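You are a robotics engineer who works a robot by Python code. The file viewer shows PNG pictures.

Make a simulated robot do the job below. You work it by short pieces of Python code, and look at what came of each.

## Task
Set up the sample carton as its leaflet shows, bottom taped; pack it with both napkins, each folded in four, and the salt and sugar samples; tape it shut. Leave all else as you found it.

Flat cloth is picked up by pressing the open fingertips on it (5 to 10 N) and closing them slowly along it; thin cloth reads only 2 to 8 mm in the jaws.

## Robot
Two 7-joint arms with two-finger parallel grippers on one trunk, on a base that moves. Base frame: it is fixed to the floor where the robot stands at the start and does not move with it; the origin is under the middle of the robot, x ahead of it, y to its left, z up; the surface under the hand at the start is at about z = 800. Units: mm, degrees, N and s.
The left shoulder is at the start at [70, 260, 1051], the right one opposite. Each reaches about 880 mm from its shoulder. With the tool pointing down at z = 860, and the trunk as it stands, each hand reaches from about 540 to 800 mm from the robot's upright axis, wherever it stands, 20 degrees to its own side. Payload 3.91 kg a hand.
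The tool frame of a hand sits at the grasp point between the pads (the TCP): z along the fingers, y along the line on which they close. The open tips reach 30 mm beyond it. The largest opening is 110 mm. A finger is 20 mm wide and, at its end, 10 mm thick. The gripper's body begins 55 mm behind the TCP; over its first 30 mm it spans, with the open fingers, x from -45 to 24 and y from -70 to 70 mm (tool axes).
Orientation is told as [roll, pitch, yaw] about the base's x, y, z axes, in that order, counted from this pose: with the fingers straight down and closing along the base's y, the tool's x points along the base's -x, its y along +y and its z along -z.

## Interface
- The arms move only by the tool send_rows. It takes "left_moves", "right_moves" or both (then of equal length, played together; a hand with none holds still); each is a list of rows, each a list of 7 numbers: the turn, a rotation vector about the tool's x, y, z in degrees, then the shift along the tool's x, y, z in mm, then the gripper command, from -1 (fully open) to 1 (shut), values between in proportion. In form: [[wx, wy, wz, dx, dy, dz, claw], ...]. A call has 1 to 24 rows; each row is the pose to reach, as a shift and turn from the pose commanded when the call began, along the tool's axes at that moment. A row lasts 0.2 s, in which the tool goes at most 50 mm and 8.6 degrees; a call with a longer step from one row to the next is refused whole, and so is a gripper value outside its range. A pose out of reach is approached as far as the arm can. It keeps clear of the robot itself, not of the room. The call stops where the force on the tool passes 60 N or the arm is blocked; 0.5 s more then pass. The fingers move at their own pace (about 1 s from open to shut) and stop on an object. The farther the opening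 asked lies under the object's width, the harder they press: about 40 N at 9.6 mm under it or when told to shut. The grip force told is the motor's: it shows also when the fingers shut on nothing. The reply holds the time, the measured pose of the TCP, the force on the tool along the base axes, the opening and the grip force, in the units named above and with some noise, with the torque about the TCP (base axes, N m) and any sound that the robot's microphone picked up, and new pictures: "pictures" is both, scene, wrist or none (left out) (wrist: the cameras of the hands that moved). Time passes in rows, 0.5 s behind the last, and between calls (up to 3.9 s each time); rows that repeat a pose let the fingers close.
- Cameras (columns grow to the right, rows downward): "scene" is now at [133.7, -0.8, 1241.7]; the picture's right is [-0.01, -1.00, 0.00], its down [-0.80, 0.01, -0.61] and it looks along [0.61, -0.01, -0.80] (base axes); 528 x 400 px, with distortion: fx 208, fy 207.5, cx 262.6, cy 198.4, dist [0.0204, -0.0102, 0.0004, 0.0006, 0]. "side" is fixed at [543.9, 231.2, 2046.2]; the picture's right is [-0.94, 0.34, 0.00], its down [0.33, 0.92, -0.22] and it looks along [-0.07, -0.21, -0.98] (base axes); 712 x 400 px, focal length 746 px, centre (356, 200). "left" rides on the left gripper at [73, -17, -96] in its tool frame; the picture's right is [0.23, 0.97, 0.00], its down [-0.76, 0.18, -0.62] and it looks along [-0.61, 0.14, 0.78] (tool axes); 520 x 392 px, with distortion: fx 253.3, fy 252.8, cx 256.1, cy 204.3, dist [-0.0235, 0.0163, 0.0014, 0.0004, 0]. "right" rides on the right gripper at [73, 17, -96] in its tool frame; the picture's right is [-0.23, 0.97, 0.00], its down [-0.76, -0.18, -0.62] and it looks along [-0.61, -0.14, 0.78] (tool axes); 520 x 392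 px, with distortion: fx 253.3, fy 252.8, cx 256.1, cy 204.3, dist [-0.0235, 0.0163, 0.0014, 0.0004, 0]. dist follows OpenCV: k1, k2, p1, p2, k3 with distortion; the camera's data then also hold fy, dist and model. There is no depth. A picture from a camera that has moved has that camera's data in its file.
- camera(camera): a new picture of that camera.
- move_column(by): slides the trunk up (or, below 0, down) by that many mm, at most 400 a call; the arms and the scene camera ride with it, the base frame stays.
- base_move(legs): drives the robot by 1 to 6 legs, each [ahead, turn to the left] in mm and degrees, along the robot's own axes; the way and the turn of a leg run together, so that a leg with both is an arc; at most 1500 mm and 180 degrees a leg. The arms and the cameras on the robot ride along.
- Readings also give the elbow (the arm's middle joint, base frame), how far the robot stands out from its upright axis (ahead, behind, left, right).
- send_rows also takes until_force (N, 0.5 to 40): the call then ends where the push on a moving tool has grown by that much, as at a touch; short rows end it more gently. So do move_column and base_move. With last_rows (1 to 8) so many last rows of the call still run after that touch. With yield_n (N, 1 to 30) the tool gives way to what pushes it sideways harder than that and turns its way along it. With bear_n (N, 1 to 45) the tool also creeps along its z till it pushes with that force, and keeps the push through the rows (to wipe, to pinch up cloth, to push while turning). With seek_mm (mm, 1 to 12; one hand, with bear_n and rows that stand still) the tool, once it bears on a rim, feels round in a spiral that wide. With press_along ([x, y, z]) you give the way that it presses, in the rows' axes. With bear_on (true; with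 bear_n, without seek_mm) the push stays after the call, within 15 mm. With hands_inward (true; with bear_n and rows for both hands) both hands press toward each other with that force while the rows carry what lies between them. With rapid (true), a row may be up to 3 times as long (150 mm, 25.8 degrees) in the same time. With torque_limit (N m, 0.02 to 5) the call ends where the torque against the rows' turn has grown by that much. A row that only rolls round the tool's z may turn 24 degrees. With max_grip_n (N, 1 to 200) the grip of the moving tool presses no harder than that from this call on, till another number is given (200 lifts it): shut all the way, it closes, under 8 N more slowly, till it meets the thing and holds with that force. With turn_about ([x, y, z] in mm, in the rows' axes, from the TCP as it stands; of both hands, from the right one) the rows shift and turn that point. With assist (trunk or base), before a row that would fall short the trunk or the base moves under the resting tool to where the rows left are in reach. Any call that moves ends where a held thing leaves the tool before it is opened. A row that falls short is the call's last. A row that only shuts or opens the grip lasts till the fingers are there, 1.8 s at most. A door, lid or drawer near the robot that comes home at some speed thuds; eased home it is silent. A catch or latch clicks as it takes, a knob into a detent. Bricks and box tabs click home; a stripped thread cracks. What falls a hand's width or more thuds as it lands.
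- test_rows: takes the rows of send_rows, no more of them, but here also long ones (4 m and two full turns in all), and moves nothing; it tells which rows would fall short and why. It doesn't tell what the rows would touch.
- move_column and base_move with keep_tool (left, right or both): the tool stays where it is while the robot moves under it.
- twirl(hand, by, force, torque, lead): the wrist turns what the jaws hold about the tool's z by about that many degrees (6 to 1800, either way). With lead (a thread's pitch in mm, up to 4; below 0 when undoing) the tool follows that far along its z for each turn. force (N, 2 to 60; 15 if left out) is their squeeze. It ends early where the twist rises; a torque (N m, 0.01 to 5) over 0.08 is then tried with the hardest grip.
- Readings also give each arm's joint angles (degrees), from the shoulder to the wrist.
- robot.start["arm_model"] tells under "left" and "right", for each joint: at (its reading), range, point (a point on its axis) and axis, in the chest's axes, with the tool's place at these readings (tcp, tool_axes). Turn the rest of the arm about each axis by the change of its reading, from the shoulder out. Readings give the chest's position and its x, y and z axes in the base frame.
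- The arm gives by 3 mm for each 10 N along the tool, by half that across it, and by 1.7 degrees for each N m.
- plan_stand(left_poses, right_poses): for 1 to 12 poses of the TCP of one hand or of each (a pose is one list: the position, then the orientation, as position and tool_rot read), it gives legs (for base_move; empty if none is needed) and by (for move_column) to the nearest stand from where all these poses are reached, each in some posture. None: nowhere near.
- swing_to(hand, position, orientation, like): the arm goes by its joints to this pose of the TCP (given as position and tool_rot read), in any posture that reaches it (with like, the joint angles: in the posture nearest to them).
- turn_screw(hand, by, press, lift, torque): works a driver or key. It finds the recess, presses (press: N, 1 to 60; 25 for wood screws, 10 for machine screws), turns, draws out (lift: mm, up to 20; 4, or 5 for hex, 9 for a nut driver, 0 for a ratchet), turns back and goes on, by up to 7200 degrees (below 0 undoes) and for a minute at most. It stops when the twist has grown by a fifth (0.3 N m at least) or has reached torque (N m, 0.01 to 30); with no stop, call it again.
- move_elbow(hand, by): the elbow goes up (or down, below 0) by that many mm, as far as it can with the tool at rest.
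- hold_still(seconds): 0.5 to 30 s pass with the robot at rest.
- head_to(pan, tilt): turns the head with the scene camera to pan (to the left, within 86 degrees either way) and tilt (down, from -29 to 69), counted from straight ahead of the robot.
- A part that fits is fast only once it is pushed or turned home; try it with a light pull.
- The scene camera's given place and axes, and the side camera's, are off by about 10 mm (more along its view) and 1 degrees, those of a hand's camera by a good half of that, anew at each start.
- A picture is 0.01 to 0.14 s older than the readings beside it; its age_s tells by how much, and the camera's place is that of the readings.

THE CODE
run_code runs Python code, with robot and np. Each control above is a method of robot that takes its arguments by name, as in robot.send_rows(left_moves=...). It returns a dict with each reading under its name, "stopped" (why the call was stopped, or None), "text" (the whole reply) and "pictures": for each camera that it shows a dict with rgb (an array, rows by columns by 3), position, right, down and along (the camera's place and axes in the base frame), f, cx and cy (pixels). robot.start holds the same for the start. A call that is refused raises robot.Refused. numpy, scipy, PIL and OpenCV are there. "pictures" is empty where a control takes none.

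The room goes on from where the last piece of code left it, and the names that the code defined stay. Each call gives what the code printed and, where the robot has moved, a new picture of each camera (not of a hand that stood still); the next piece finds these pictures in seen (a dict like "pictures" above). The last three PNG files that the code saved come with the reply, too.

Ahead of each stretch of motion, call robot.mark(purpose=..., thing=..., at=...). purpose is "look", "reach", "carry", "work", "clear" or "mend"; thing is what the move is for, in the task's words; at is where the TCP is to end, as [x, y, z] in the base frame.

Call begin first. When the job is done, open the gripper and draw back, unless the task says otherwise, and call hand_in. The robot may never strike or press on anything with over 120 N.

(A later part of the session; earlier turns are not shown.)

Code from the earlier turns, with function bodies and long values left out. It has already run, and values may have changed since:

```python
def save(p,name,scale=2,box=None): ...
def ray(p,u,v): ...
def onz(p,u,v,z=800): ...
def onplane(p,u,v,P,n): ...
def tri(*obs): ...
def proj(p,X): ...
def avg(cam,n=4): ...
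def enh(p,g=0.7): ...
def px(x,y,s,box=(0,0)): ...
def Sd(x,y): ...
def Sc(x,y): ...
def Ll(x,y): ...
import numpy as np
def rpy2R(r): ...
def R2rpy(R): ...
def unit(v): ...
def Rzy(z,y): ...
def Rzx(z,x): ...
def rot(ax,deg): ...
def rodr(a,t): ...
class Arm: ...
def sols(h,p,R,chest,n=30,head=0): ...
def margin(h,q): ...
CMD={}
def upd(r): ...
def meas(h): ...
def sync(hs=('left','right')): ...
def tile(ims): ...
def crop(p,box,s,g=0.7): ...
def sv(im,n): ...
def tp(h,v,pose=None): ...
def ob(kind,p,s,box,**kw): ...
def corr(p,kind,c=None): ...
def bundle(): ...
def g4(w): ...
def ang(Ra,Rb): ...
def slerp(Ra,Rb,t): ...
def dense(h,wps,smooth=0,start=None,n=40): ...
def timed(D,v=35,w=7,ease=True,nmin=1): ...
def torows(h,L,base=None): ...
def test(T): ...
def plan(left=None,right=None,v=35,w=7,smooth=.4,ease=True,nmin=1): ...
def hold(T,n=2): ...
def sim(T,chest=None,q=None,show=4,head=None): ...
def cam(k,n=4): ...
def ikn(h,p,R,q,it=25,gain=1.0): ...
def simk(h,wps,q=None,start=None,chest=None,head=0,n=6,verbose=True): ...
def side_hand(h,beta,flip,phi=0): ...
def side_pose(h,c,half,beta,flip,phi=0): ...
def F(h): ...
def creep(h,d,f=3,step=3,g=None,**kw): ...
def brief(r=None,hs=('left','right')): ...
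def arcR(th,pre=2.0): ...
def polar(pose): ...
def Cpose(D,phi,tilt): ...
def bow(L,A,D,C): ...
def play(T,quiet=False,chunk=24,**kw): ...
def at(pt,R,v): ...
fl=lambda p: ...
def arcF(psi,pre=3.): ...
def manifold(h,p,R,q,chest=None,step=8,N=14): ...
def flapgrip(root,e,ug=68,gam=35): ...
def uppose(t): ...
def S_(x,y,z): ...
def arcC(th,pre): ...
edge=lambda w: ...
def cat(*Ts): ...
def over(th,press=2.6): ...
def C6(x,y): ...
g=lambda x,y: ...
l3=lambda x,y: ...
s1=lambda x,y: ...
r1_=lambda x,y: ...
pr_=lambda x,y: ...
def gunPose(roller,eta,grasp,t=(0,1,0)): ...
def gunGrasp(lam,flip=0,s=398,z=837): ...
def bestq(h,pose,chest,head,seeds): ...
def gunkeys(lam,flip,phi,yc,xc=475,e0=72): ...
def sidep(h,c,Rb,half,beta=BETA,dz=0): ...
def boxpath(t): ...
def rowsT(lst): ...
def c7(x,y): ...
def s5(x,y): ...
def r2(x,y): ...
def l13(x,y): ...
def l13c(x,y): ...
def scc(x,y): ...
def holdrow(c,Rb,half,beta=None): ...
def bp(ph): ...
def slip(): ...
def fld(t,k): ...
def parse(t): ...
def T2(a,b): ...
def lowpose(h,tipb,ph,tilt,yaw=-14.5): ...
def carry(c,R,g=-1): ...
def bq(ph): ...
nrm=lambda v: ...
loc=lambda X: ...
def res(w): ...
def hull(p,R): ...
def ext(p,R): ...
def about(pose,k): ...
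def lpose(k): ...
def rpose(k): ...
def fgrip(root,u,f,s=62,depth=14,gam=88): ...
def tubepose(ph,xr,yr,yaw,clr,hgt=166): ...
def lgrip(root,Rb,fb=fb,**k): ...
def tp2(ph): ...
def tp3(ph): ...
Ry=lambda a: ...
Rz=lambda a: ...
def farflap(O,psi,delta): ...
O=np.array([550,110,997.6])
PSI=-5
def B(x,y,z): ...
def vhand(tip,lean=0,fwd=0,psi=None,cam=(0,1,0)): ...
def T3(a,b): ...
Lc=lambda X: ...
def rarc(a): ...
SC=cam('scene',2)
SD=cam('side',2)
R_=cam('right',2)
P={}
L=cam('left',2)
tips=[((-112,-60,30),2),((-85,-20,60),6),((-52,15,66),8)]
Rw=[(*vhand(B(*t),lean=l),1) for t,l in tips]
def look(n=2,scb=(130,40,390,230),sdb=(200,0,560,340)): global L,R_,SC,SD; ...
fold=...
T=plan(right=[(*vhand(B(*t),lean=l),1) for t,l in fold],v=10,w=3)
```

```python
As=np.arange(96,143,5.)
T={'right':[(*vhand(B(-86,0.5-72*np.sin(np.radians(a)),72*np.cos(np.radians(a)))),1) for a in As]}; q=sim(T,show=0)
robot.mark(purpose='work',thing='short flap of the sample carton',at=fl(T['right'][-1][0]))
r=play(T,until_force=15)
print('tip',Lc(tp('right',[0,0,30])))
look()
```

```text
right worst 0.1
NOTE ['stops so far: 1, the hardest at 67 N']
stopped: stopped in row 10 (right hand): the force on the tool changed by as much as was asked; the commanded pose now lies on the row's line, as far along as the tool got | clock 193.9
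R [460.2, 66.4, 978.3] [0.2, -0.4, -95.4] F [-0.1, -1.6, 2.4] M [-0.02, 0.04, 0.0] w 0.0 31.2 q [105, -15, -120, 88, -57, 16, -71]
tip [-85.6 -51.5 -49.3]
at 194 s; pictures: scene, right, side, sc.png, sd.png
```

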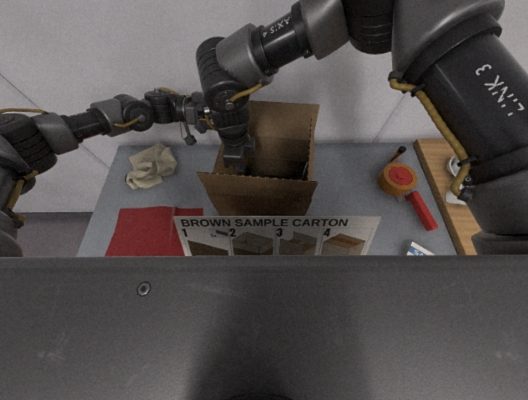

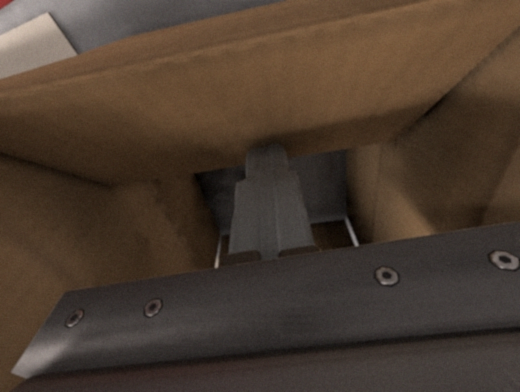

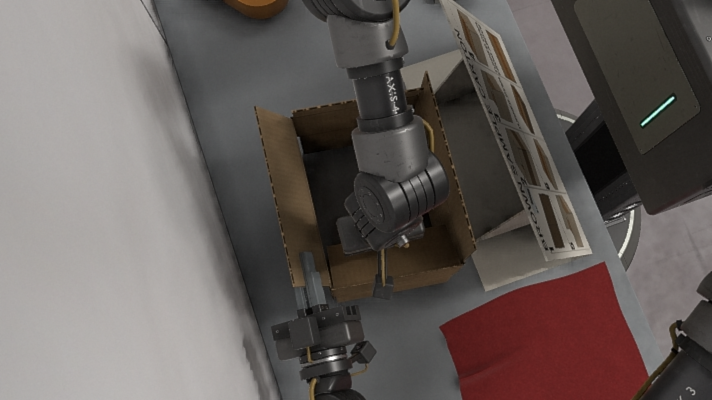

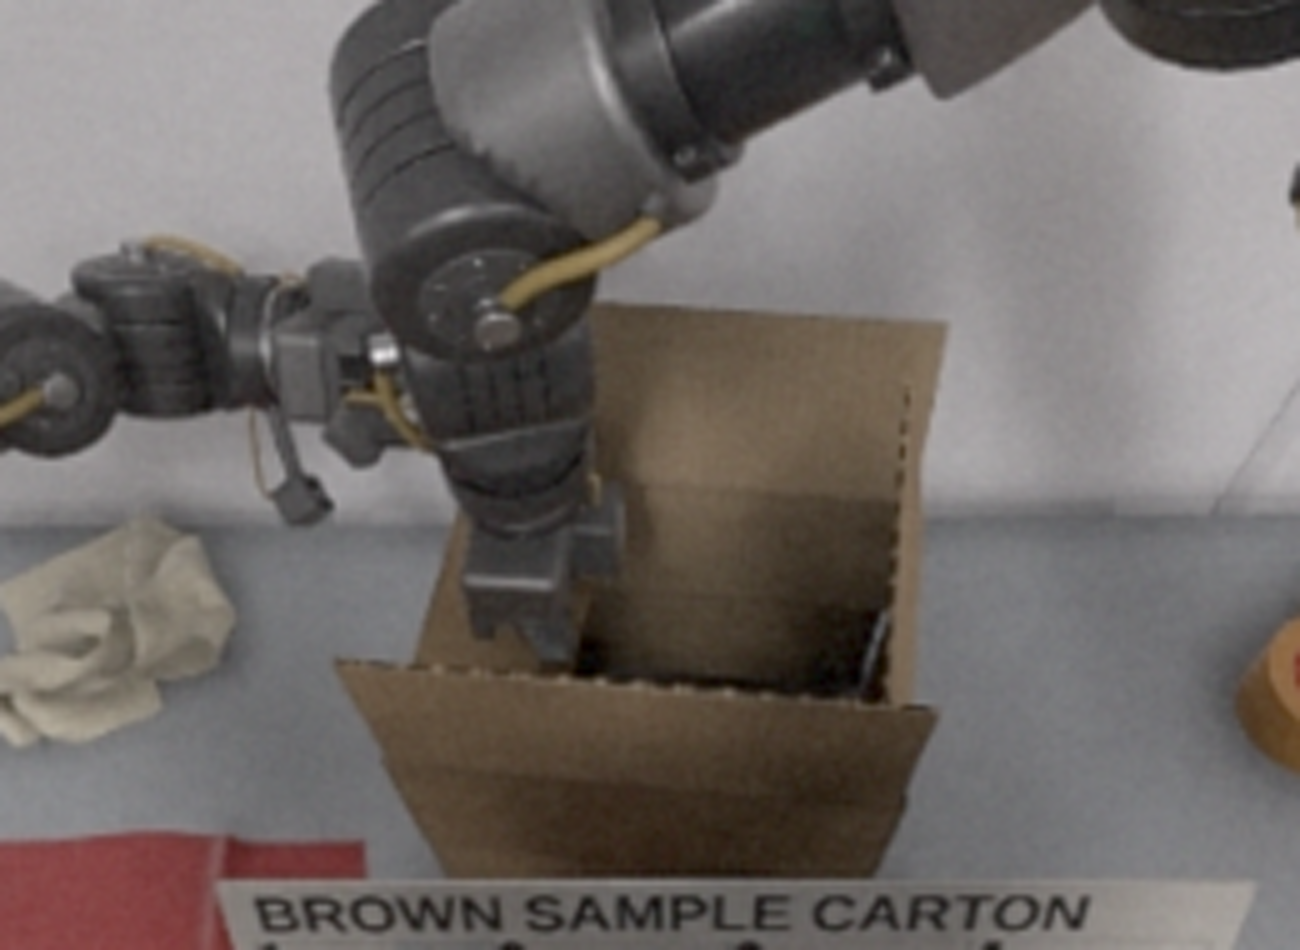

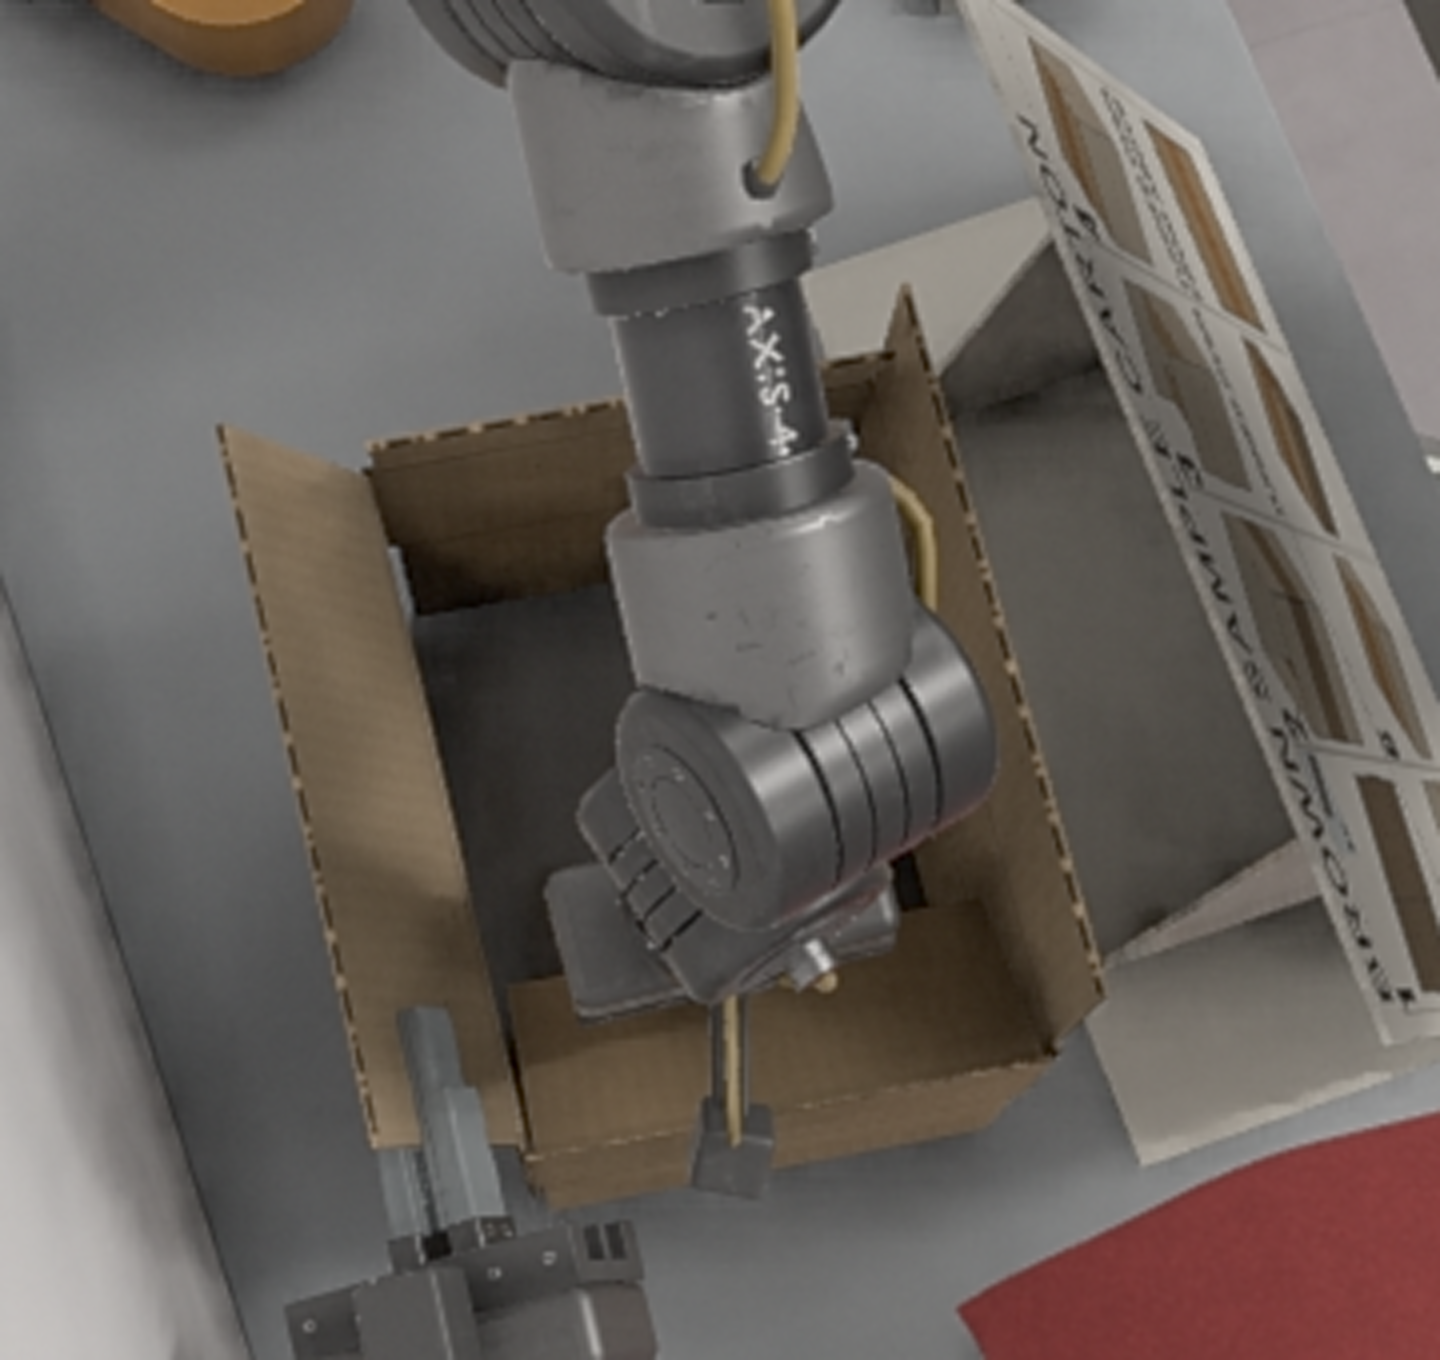

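```python
sync(('right',))
def yhand(tip,lean=0,fwd=0): return vhand(tip,lean,fwd,cam=(1,0,0))
R0=CMD['right'][1]; Ry1=yhand([0,0,0],14)[1]
def tipw(t,R,g): return (B(*t)-30*R[:,2],R,g)
Rw=[tipw((-88,-68,-15),R0,1),tipw((-86,-100,45),slerp(R0,Ry1,.12),1),tipw((-62,-150,128),slerp(R0,Ry1,.62),-.2),tipw((-36,-222,134),Ry1,-1),tipw((-33,-222,88),Ry1,-1)]
T=plan(right=Rw,left=[(*farflap(O,PSI,d),1) for d in(27,27,22,14,12)],v=32,w=8); q=sim(T,show=0); print(len(T['right']),q['right'].round())
print('right finger',Lc(tp('right',[0,55,30],Rw[-1][:2])),Lc(tp('right',[0,-55,30],Rw[-1][:2])))
robot.mark(purpose='reach',thing='short flap of the sample carton',at=fl(Rw[-1][0]))
r=play(T)
look()
```

```text
left worst 0.1
right worst 0.2
17 [ 111.   26. -104.  110.  -65.   17.    2.]
right finger [ -33.  -275.4   74.7] [ -33.  -168.6  101.3]
NOTE ['stops so far: 1, the hardest at 67 N']
stopped: None | clock 197.9
L [561.3, 93.1, 1056.2] [-84.7, -77.3, -11.1] F [1.5, -0.3, 0.8] M [-0.32, 0.15, -0.14] w 2.7 40.2 q [70, 39, -96, 84, 2, 51, 80]
R [497.8, -116.6, 1111.2] [-14.5, -0.5, 175.3] F [0.3, -0.2, 0.0] M [0.01, 0.05, 0.01] w 109.8 0.1 q [111, 26, -104, 110, -65, 17, 2]
at 198 s; pictures: scene, right, left, side, sc.png, sd.png
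```

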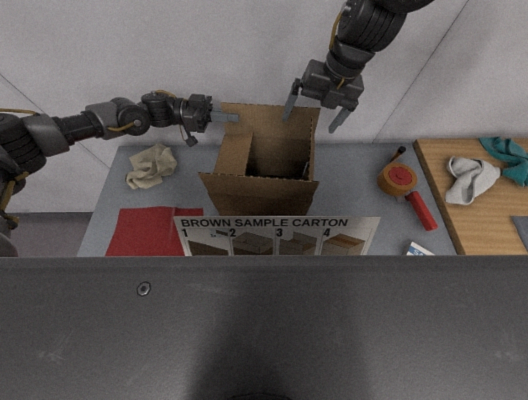

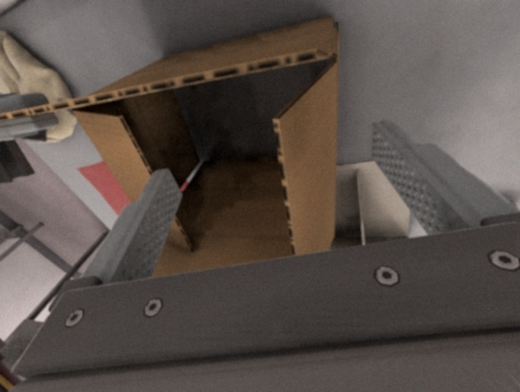

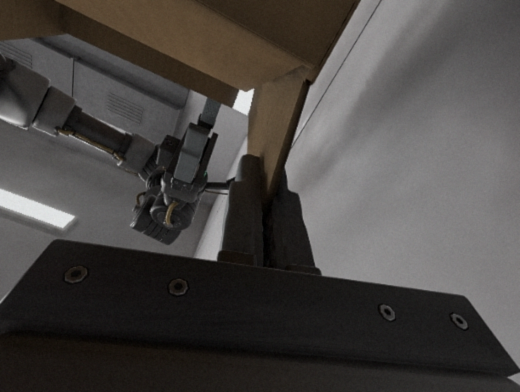

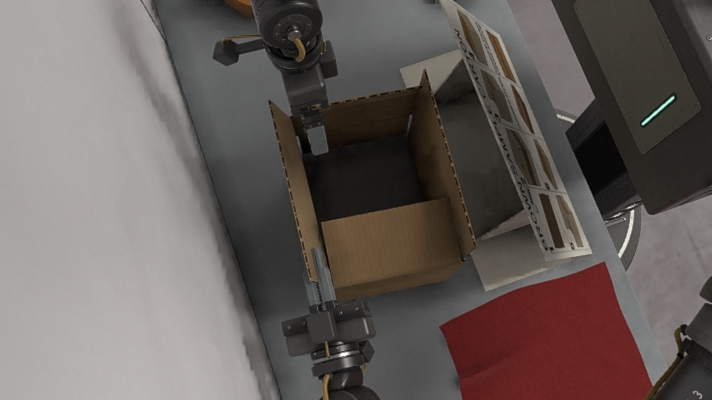

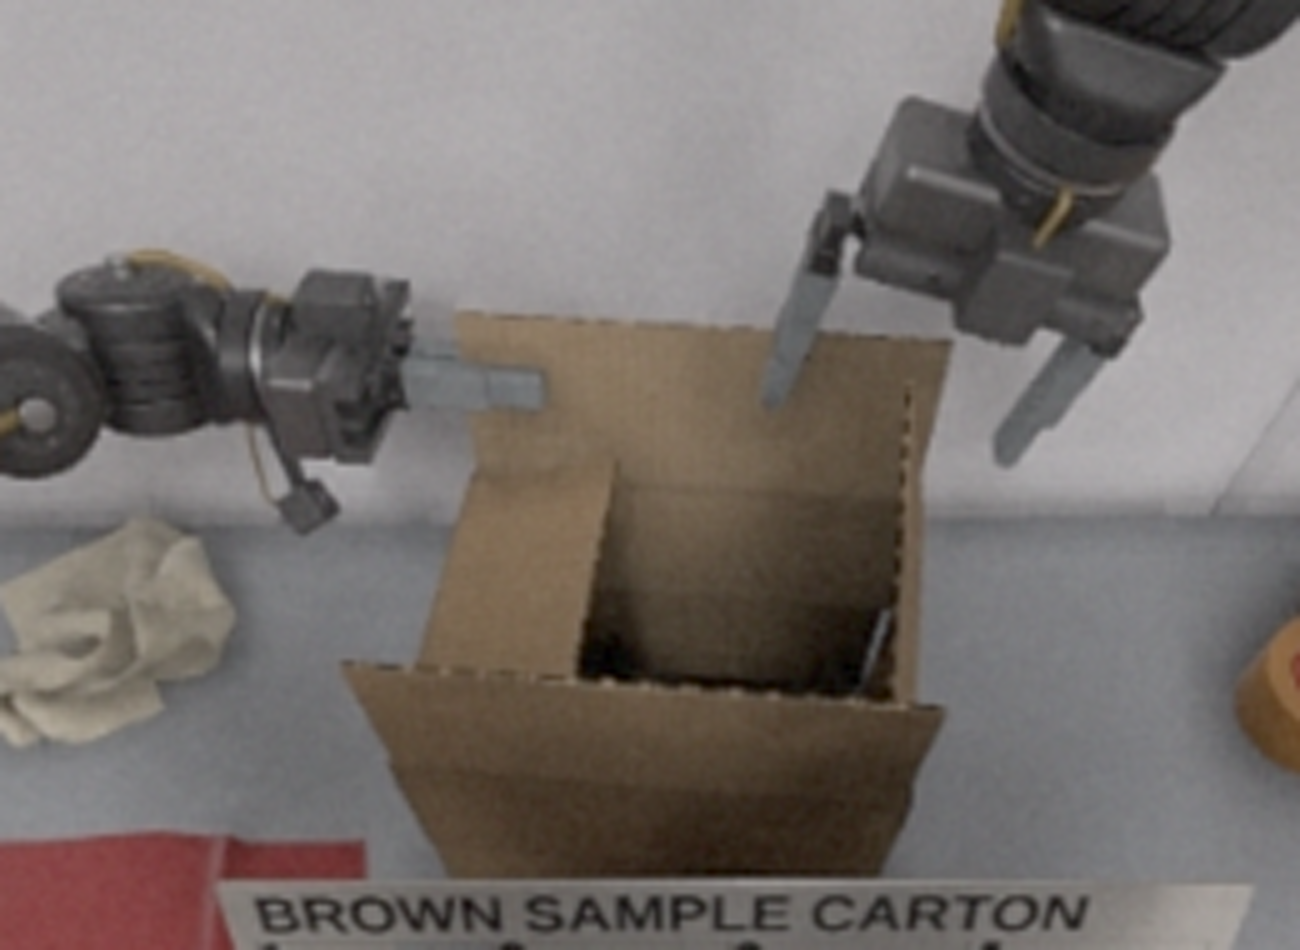

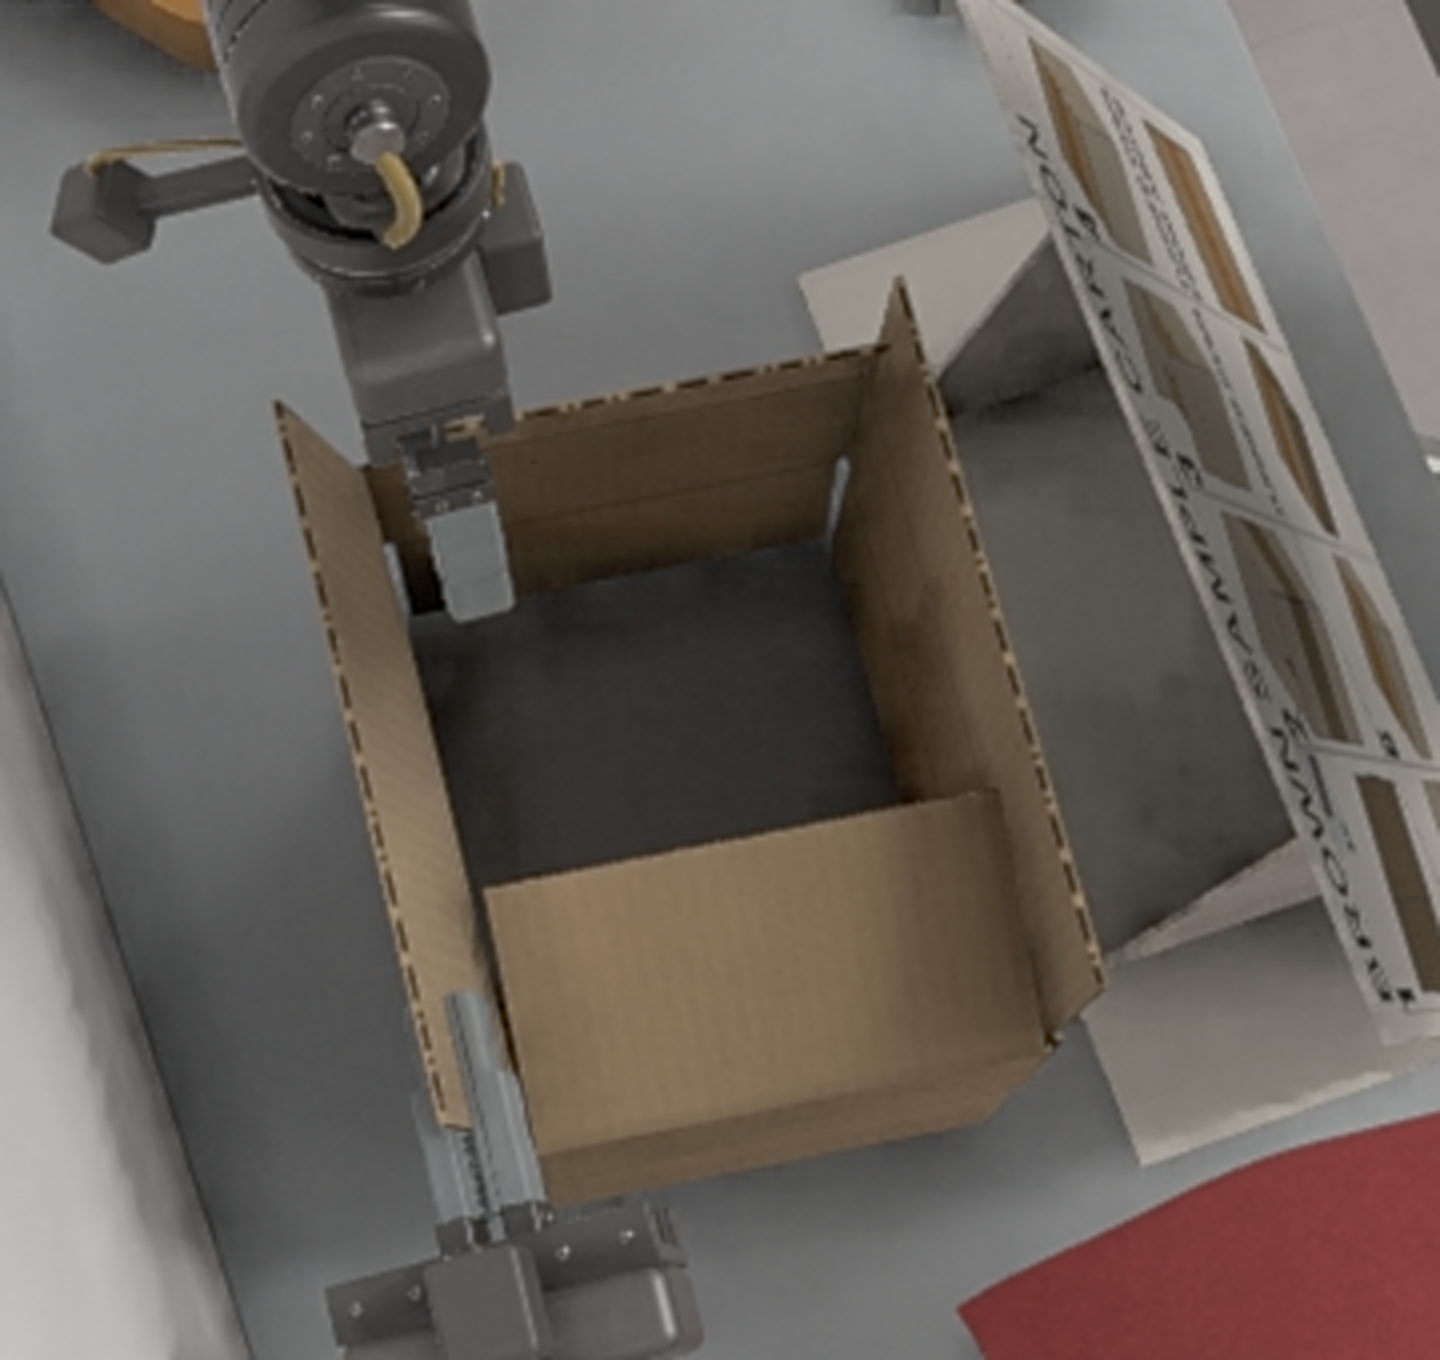

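```python
sync(('right',))
def rfin(c,lean,fwd=0):
    R=yhand([0,0,0],lean,fwd)[1]; return B(*c)-R@[0,55,30],R,-1
cs=[((-33,-258,76),14),((-33,-232,73),14),((-33,-209,60),14),((-33,-193,42),13),((-38,-186,22),10),((-75,-186,8),4),((-112,-186,0),0)]
T=plan(right=[rfin(c,l) for c,l in cs],v=11,w=3); q=sim(T,show=0); print(len(T['right']),q['right'].round())
robot.mark(purpose='work',thing='short flap of the sample carton',at=fl(T['right'][-1][0]))
r=play(T,until_force=15)
print('tips',Lc(tp('right',[0,55,30])),Lc(tp('right',[0,-55,30])))
look()
```

```text
right worst 0.2
20 [ 105.    1. -107.  108.  -70.    9.   22.]
NOTE ['stops so far: 1, the hardest at 67 N']
stopped: None | clock 206.4
R [427.7, -10.3, 1029.2] [0.4, 0.2, 175.2] F [3.1, -0.9, 4.6] M [-0.11, -0.05, 0.1] w 109.8 0.8 q [105, 0, -106, 108, -70, 9, 22]
tips [-111.1 -185.7    2. ] [-111.4  -75.7    1.2]
at 206 s; pictures: scene, right, side, sc.png, sd.png
```

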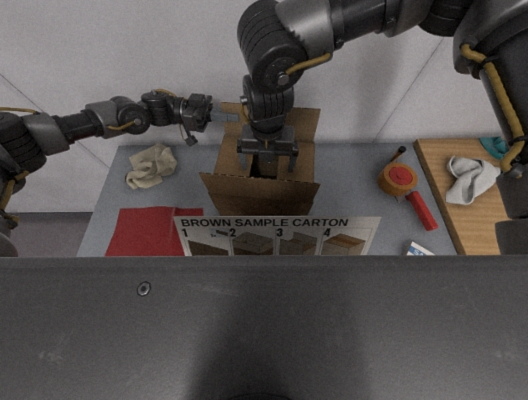

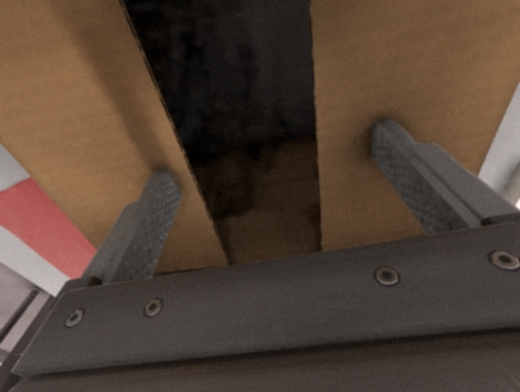

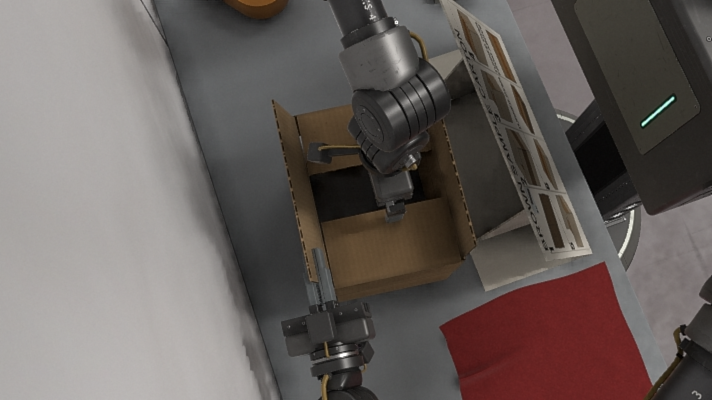

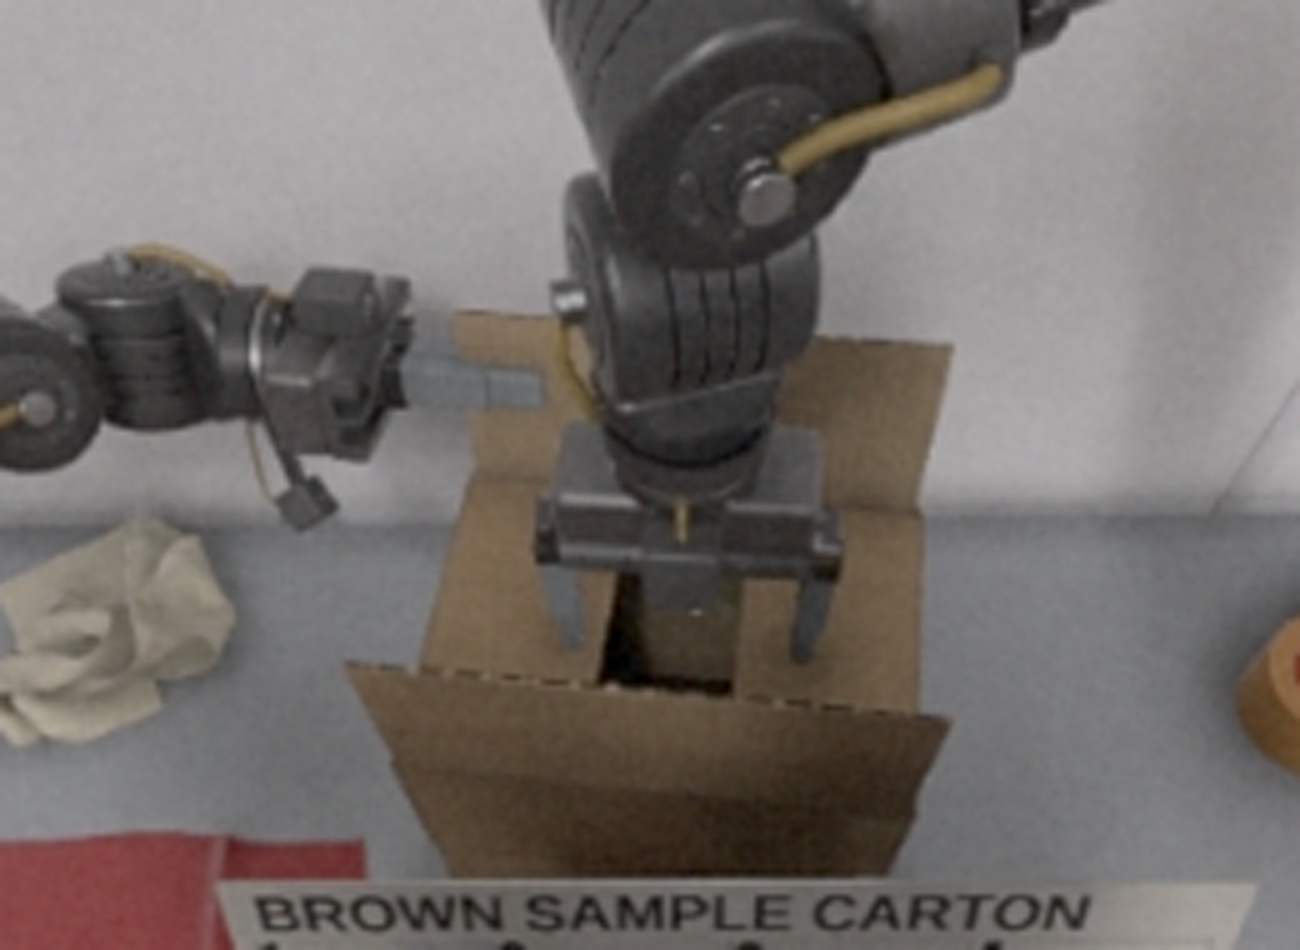

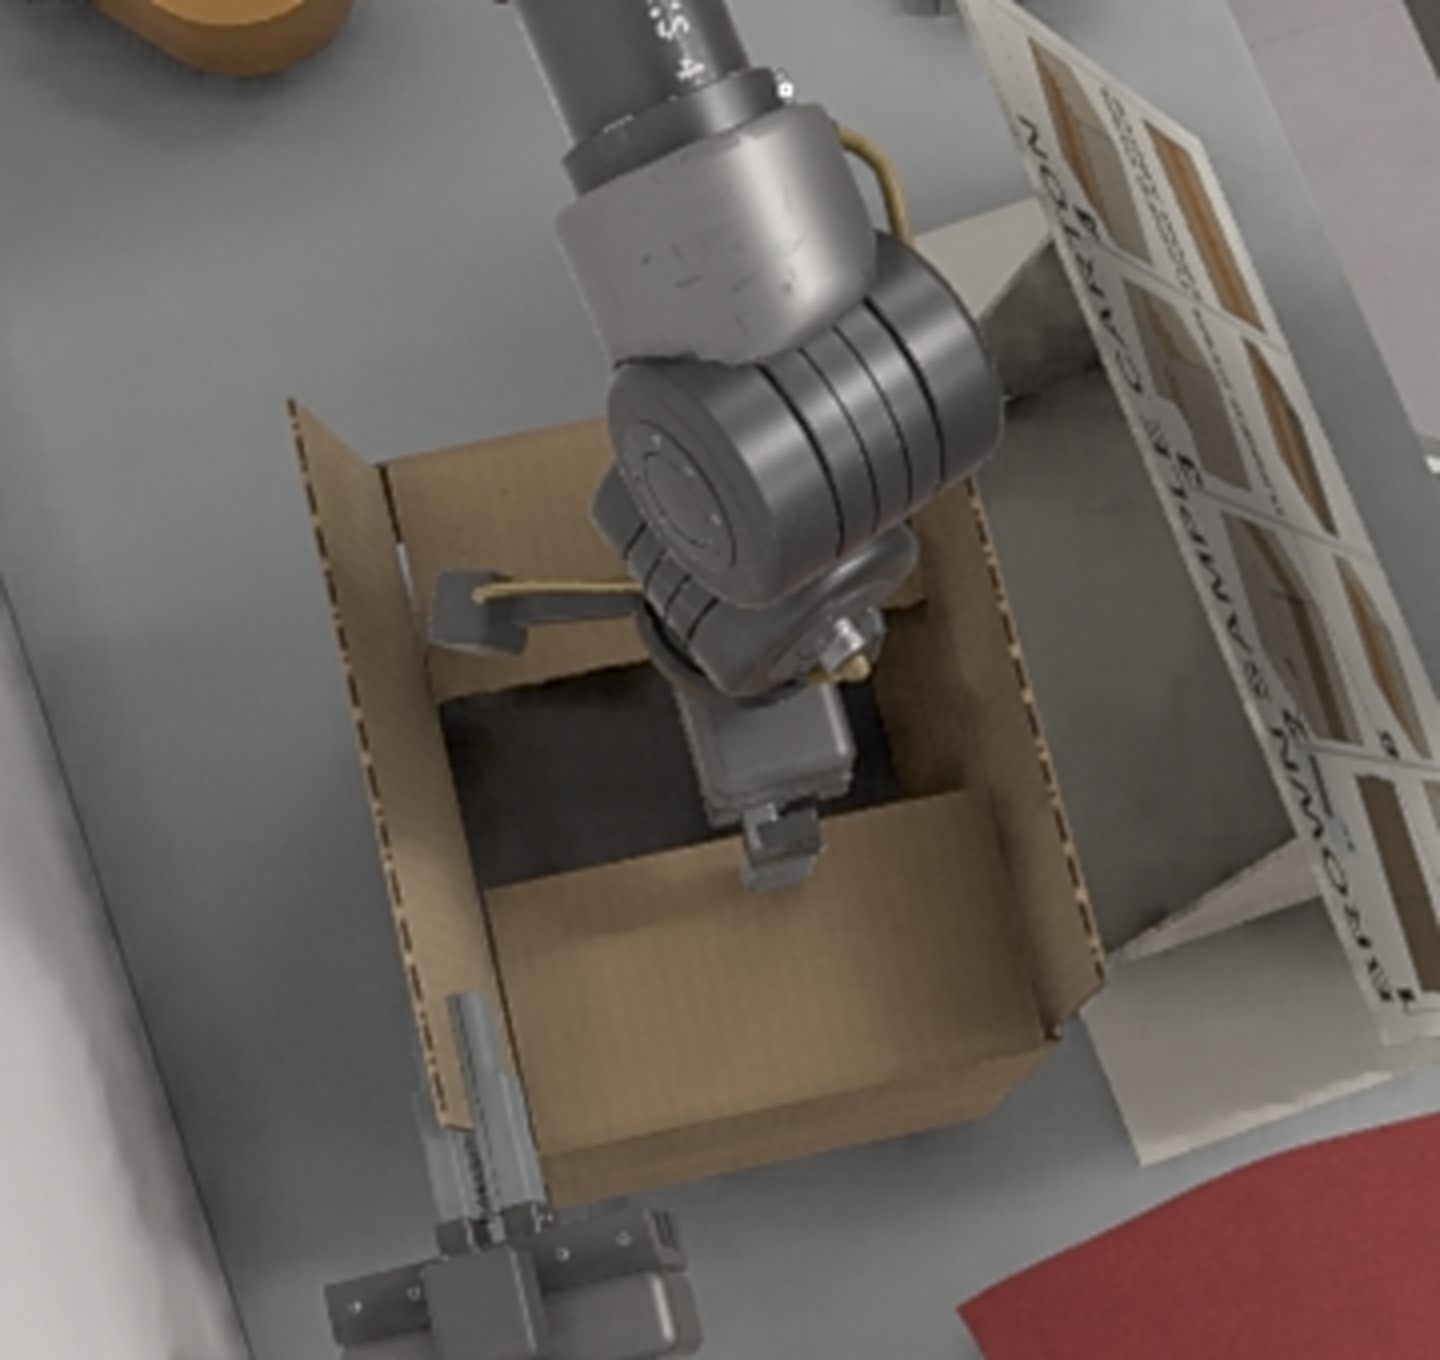

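```python
ds=np.linspace(12,-50,12)[1:]; ds[0]=9; ds[-2]=-47
T={'left':[(*farflap(O+[0,0,2.2*(12-d)/62],PSI,d),1) for d in ds]}; q=sim(T,show=0)
robot.mark(purpose='work',thing='long flap of the sample carton',at=fl(T['left'][-1][0]))
r=play(T); brief(None,('right',))
look()
```

```text
left worst 0.2
NOTE ['stops so far: 1, the hardest at 67 N']
stopped: None | clock 209.0
L [503.4, 99.3, 1038.6] [89.1, -41.0, 176.3] F [1.4, 1.0, 0.0] M [0.02, 0.31, -0.42] w 2.9 39.9 q [73, 44, -110, 96, 16, 42, 20]
R [427.1, -10.2, 1028.4] [0.2, 0.1, 175.1] F [0.4, -0.7, 1.7] M [0.0, 0.05, 0.01] w 109.6 0.1 q [105, 0, -106, 108, -70, 9, 22]
at 209 s; pictures: scene, left, side, sc.png, sd.png
```

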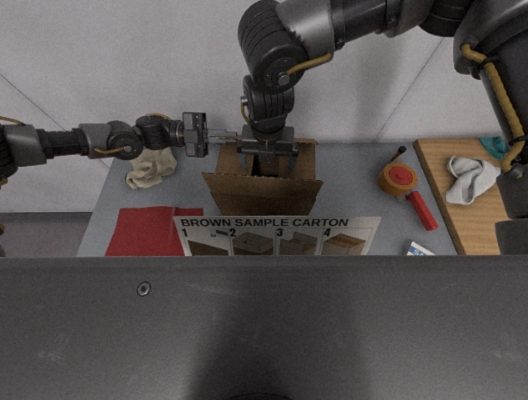

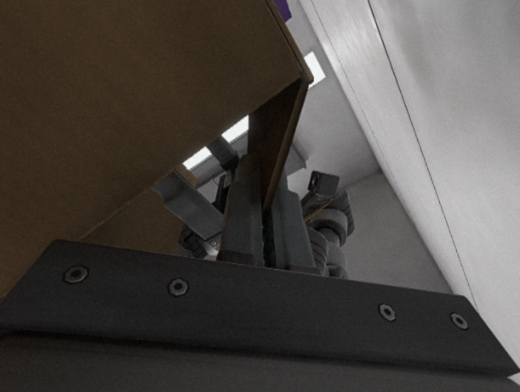

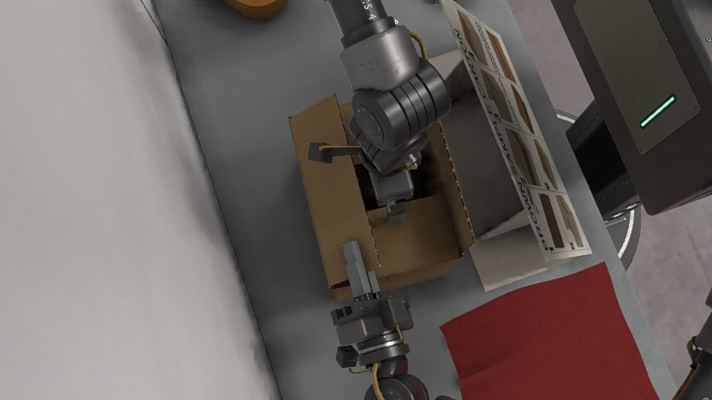

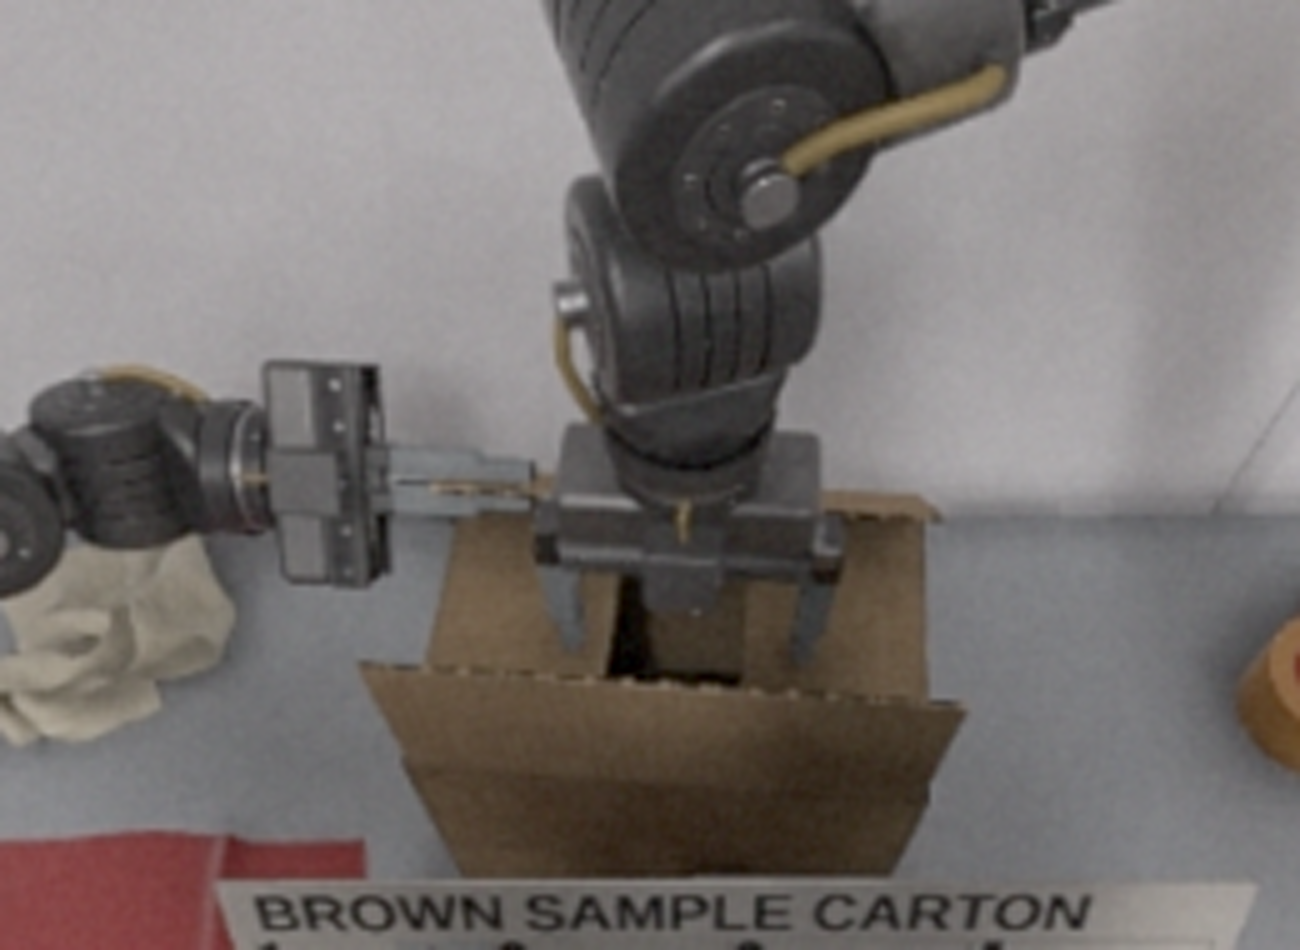

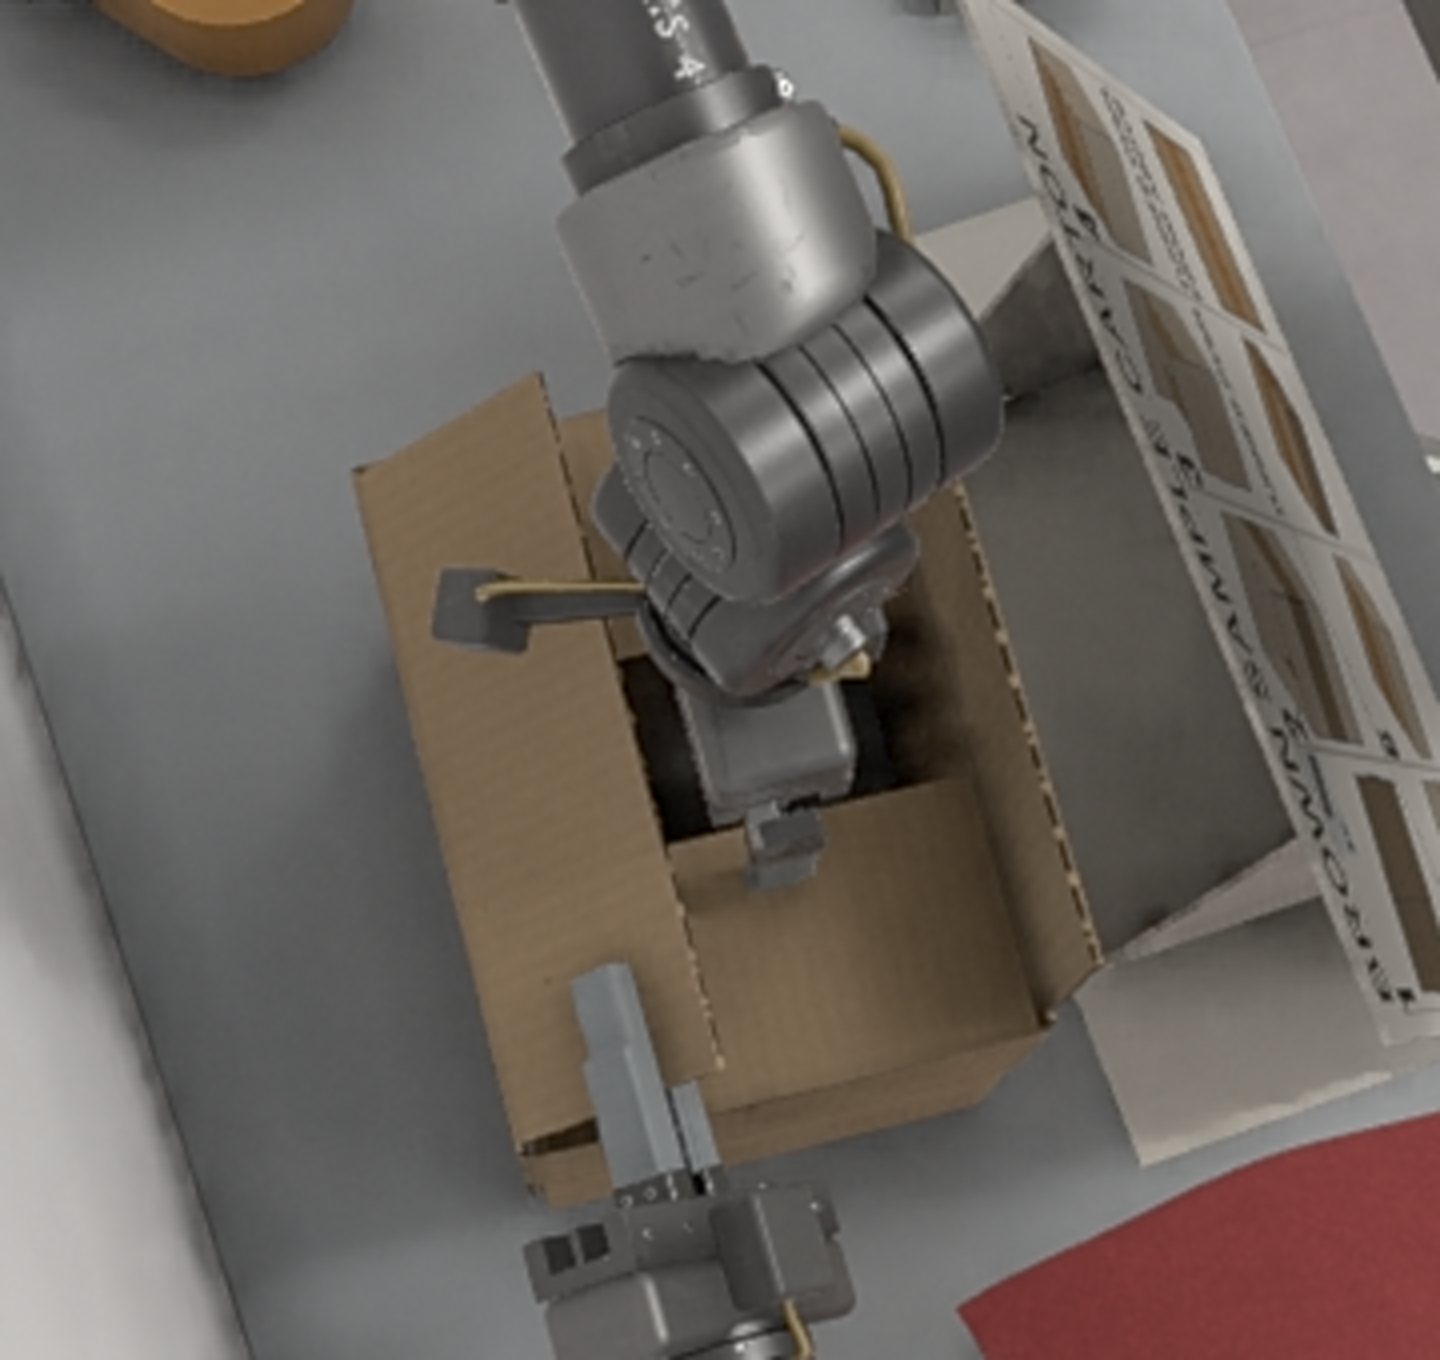

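```python
sync(('right',))
O1=O.copy(); PSI1=PSI; O2=np.array([588,106,997.6]); PSI2=-12
def frame(k):
    global O,PSI
    O=O1+(O2-O1)*k; PSI=PSI1+(PSI2-PSI1)*k
Lw=[];Rw=[]
for k,t,fw in[(0,(-114,-131,50),0),(.15,(-135,-134,122),-2),(.8,(-222,-140,120),-4),(1,(-226,-140,74),-4)]:
    frame(k); Lw.append((*farflap(O+[0,0,2.2],PSI,-50),1)); Rw.append((*yhand(B(*t),0,fw),-1))
T=plan(left=Lw,right=Rw,v=25,w=5); q=sim(T,show=4); print(len(T['left']))
NX=-194.
def nfin(a,r=76,fw=0): R=yhand([0,0,0],0,fw)[1]; return B(NX+r*np.sin(np.radians(a)),-140,2+r*np.cos(np.radians(a)))-R@[10,0,30],R,-1
simk('right',[nfin(a) for a in(0,45,90)],q=q['right'],start=Rw[-1][:2])
print(test(T))
```

```text
l 0 0.1 [74, 44, -111, 97, 16, 40, 18] el [ 347.  503. 1186.] j5 [ 471.  347. 1062.] j6 [ 514.  286. 1043.]
l 4 0.0 [74, 44, -111, 96, 16, 42, 19] el [ 350.  500. 1185.] j5 [ 477.  347. 1062.] j6 [ 520.  286. 1043.]
l 8 0.0 [74, 39, -109, 85, 15, 53, 22] el [ 368.  476. 1183.] j5 [ 516.  341. 1063.] j6 [ 566.  285. 1043.]
l 10 0.0 [74, 38, -109, 83, 15, 54, 22] el [ 371.  472. 1182.] j5 [ 523.  340. 1063.] j6 [ 574.  285. 1043.]
left worst 0.1
r 0 0.1 [106, 1, -106, 109, -71, 10, 22] el [ 436. -236. 1375.] j5 [ 413.  -14. 1304.] j6 [ 426.  -10. 1228.]
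r 4 0.0 [115, 3, -98, 111, -74, 22, 25] el [ 415. -248. 1436.] j5 [ 391.  -20. 1390.] j6 [ 418.  -10. 1318.]
r 8 0.0 [115, -1, -91, 120, -72, 23, 45] el [ 413. -224. 1436.] j5 [ 332.   -9. 1392.] j6 [ 352.    9. 1320.]
r 10 0.1 [112, -2, -94, 120, -72, 19, 46] el [ 421. -215. 1415.] j5 [ 337.   -2. 1365.] j6 [ 353.   13. 1291.]
right worst 0.1
11
  r 1 err 0 marg 19 [123, -4, -106, 120, -58, 20, 46] el [ 391. -206. 1473.] j5 [ 338.   -3. 1369.] j6 [ 359.   12. 1296.]
  r 2 err 0 marg 20 [118, -2, -110, 112, -60, 19, 35] el [ 408. -220. 1446.] j5 [ 389.   -9. 1347.] j6 [ 412.    0. 1273.]
  r 3 err 0 marg 21 [110, -2, -113, 107, -61, 12, 30] el [ 428. -220. 1397.] j5 [ 418.  -10. 1295.] j6 [ 434.   -4. 1220.]
TEST 11 rows: every row is in reach
{'stopped': None, 'text': 'every row is in reach', 'every row is in reach': '', 'pictures': {}}
at 209 s; pictures: scene, side
```

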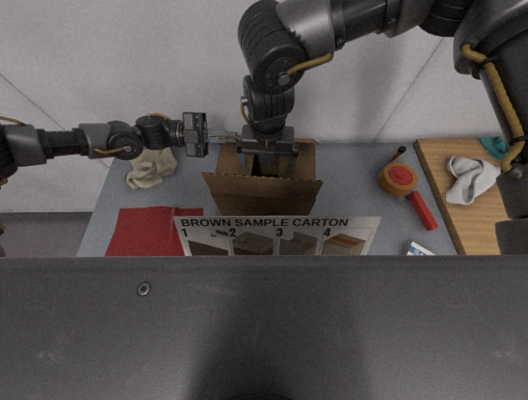

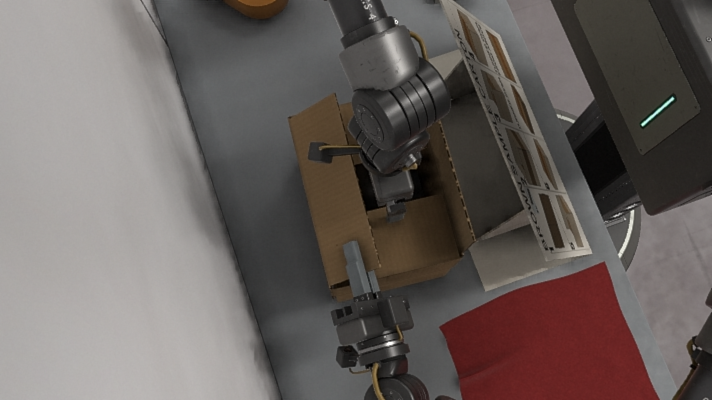

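```python
robot.mark(purpose='reach',thing='long flap of the sample carton',at=fl(Rw[-1][0]))
r=play(T)
look()
```

```text
NOTE ['stops so far: 1, the hardest at 67 N']
stopped: None | clock 211.6
L [539.8, 100.4, 1038.1] [88.9, -40.7, 169.9] F [0.9, -0.7, 1.0] M [0.04, 0.25, -0.1] w 2.9 39.7 q [73, 38, -108, 82, 14, 56, 23]
R [340.0, 15.3, 1101.2] [-0.4, -4.0, 168.1] F [0.4, 0.1, 0.2] M [-0.01, 0.04, 0.0] w 109.8 0.1 q [114, -2, -97, 120, -67, 19, 47]
at 212 s; pictures: scene, right, left, side, sc.png, sd.png
```

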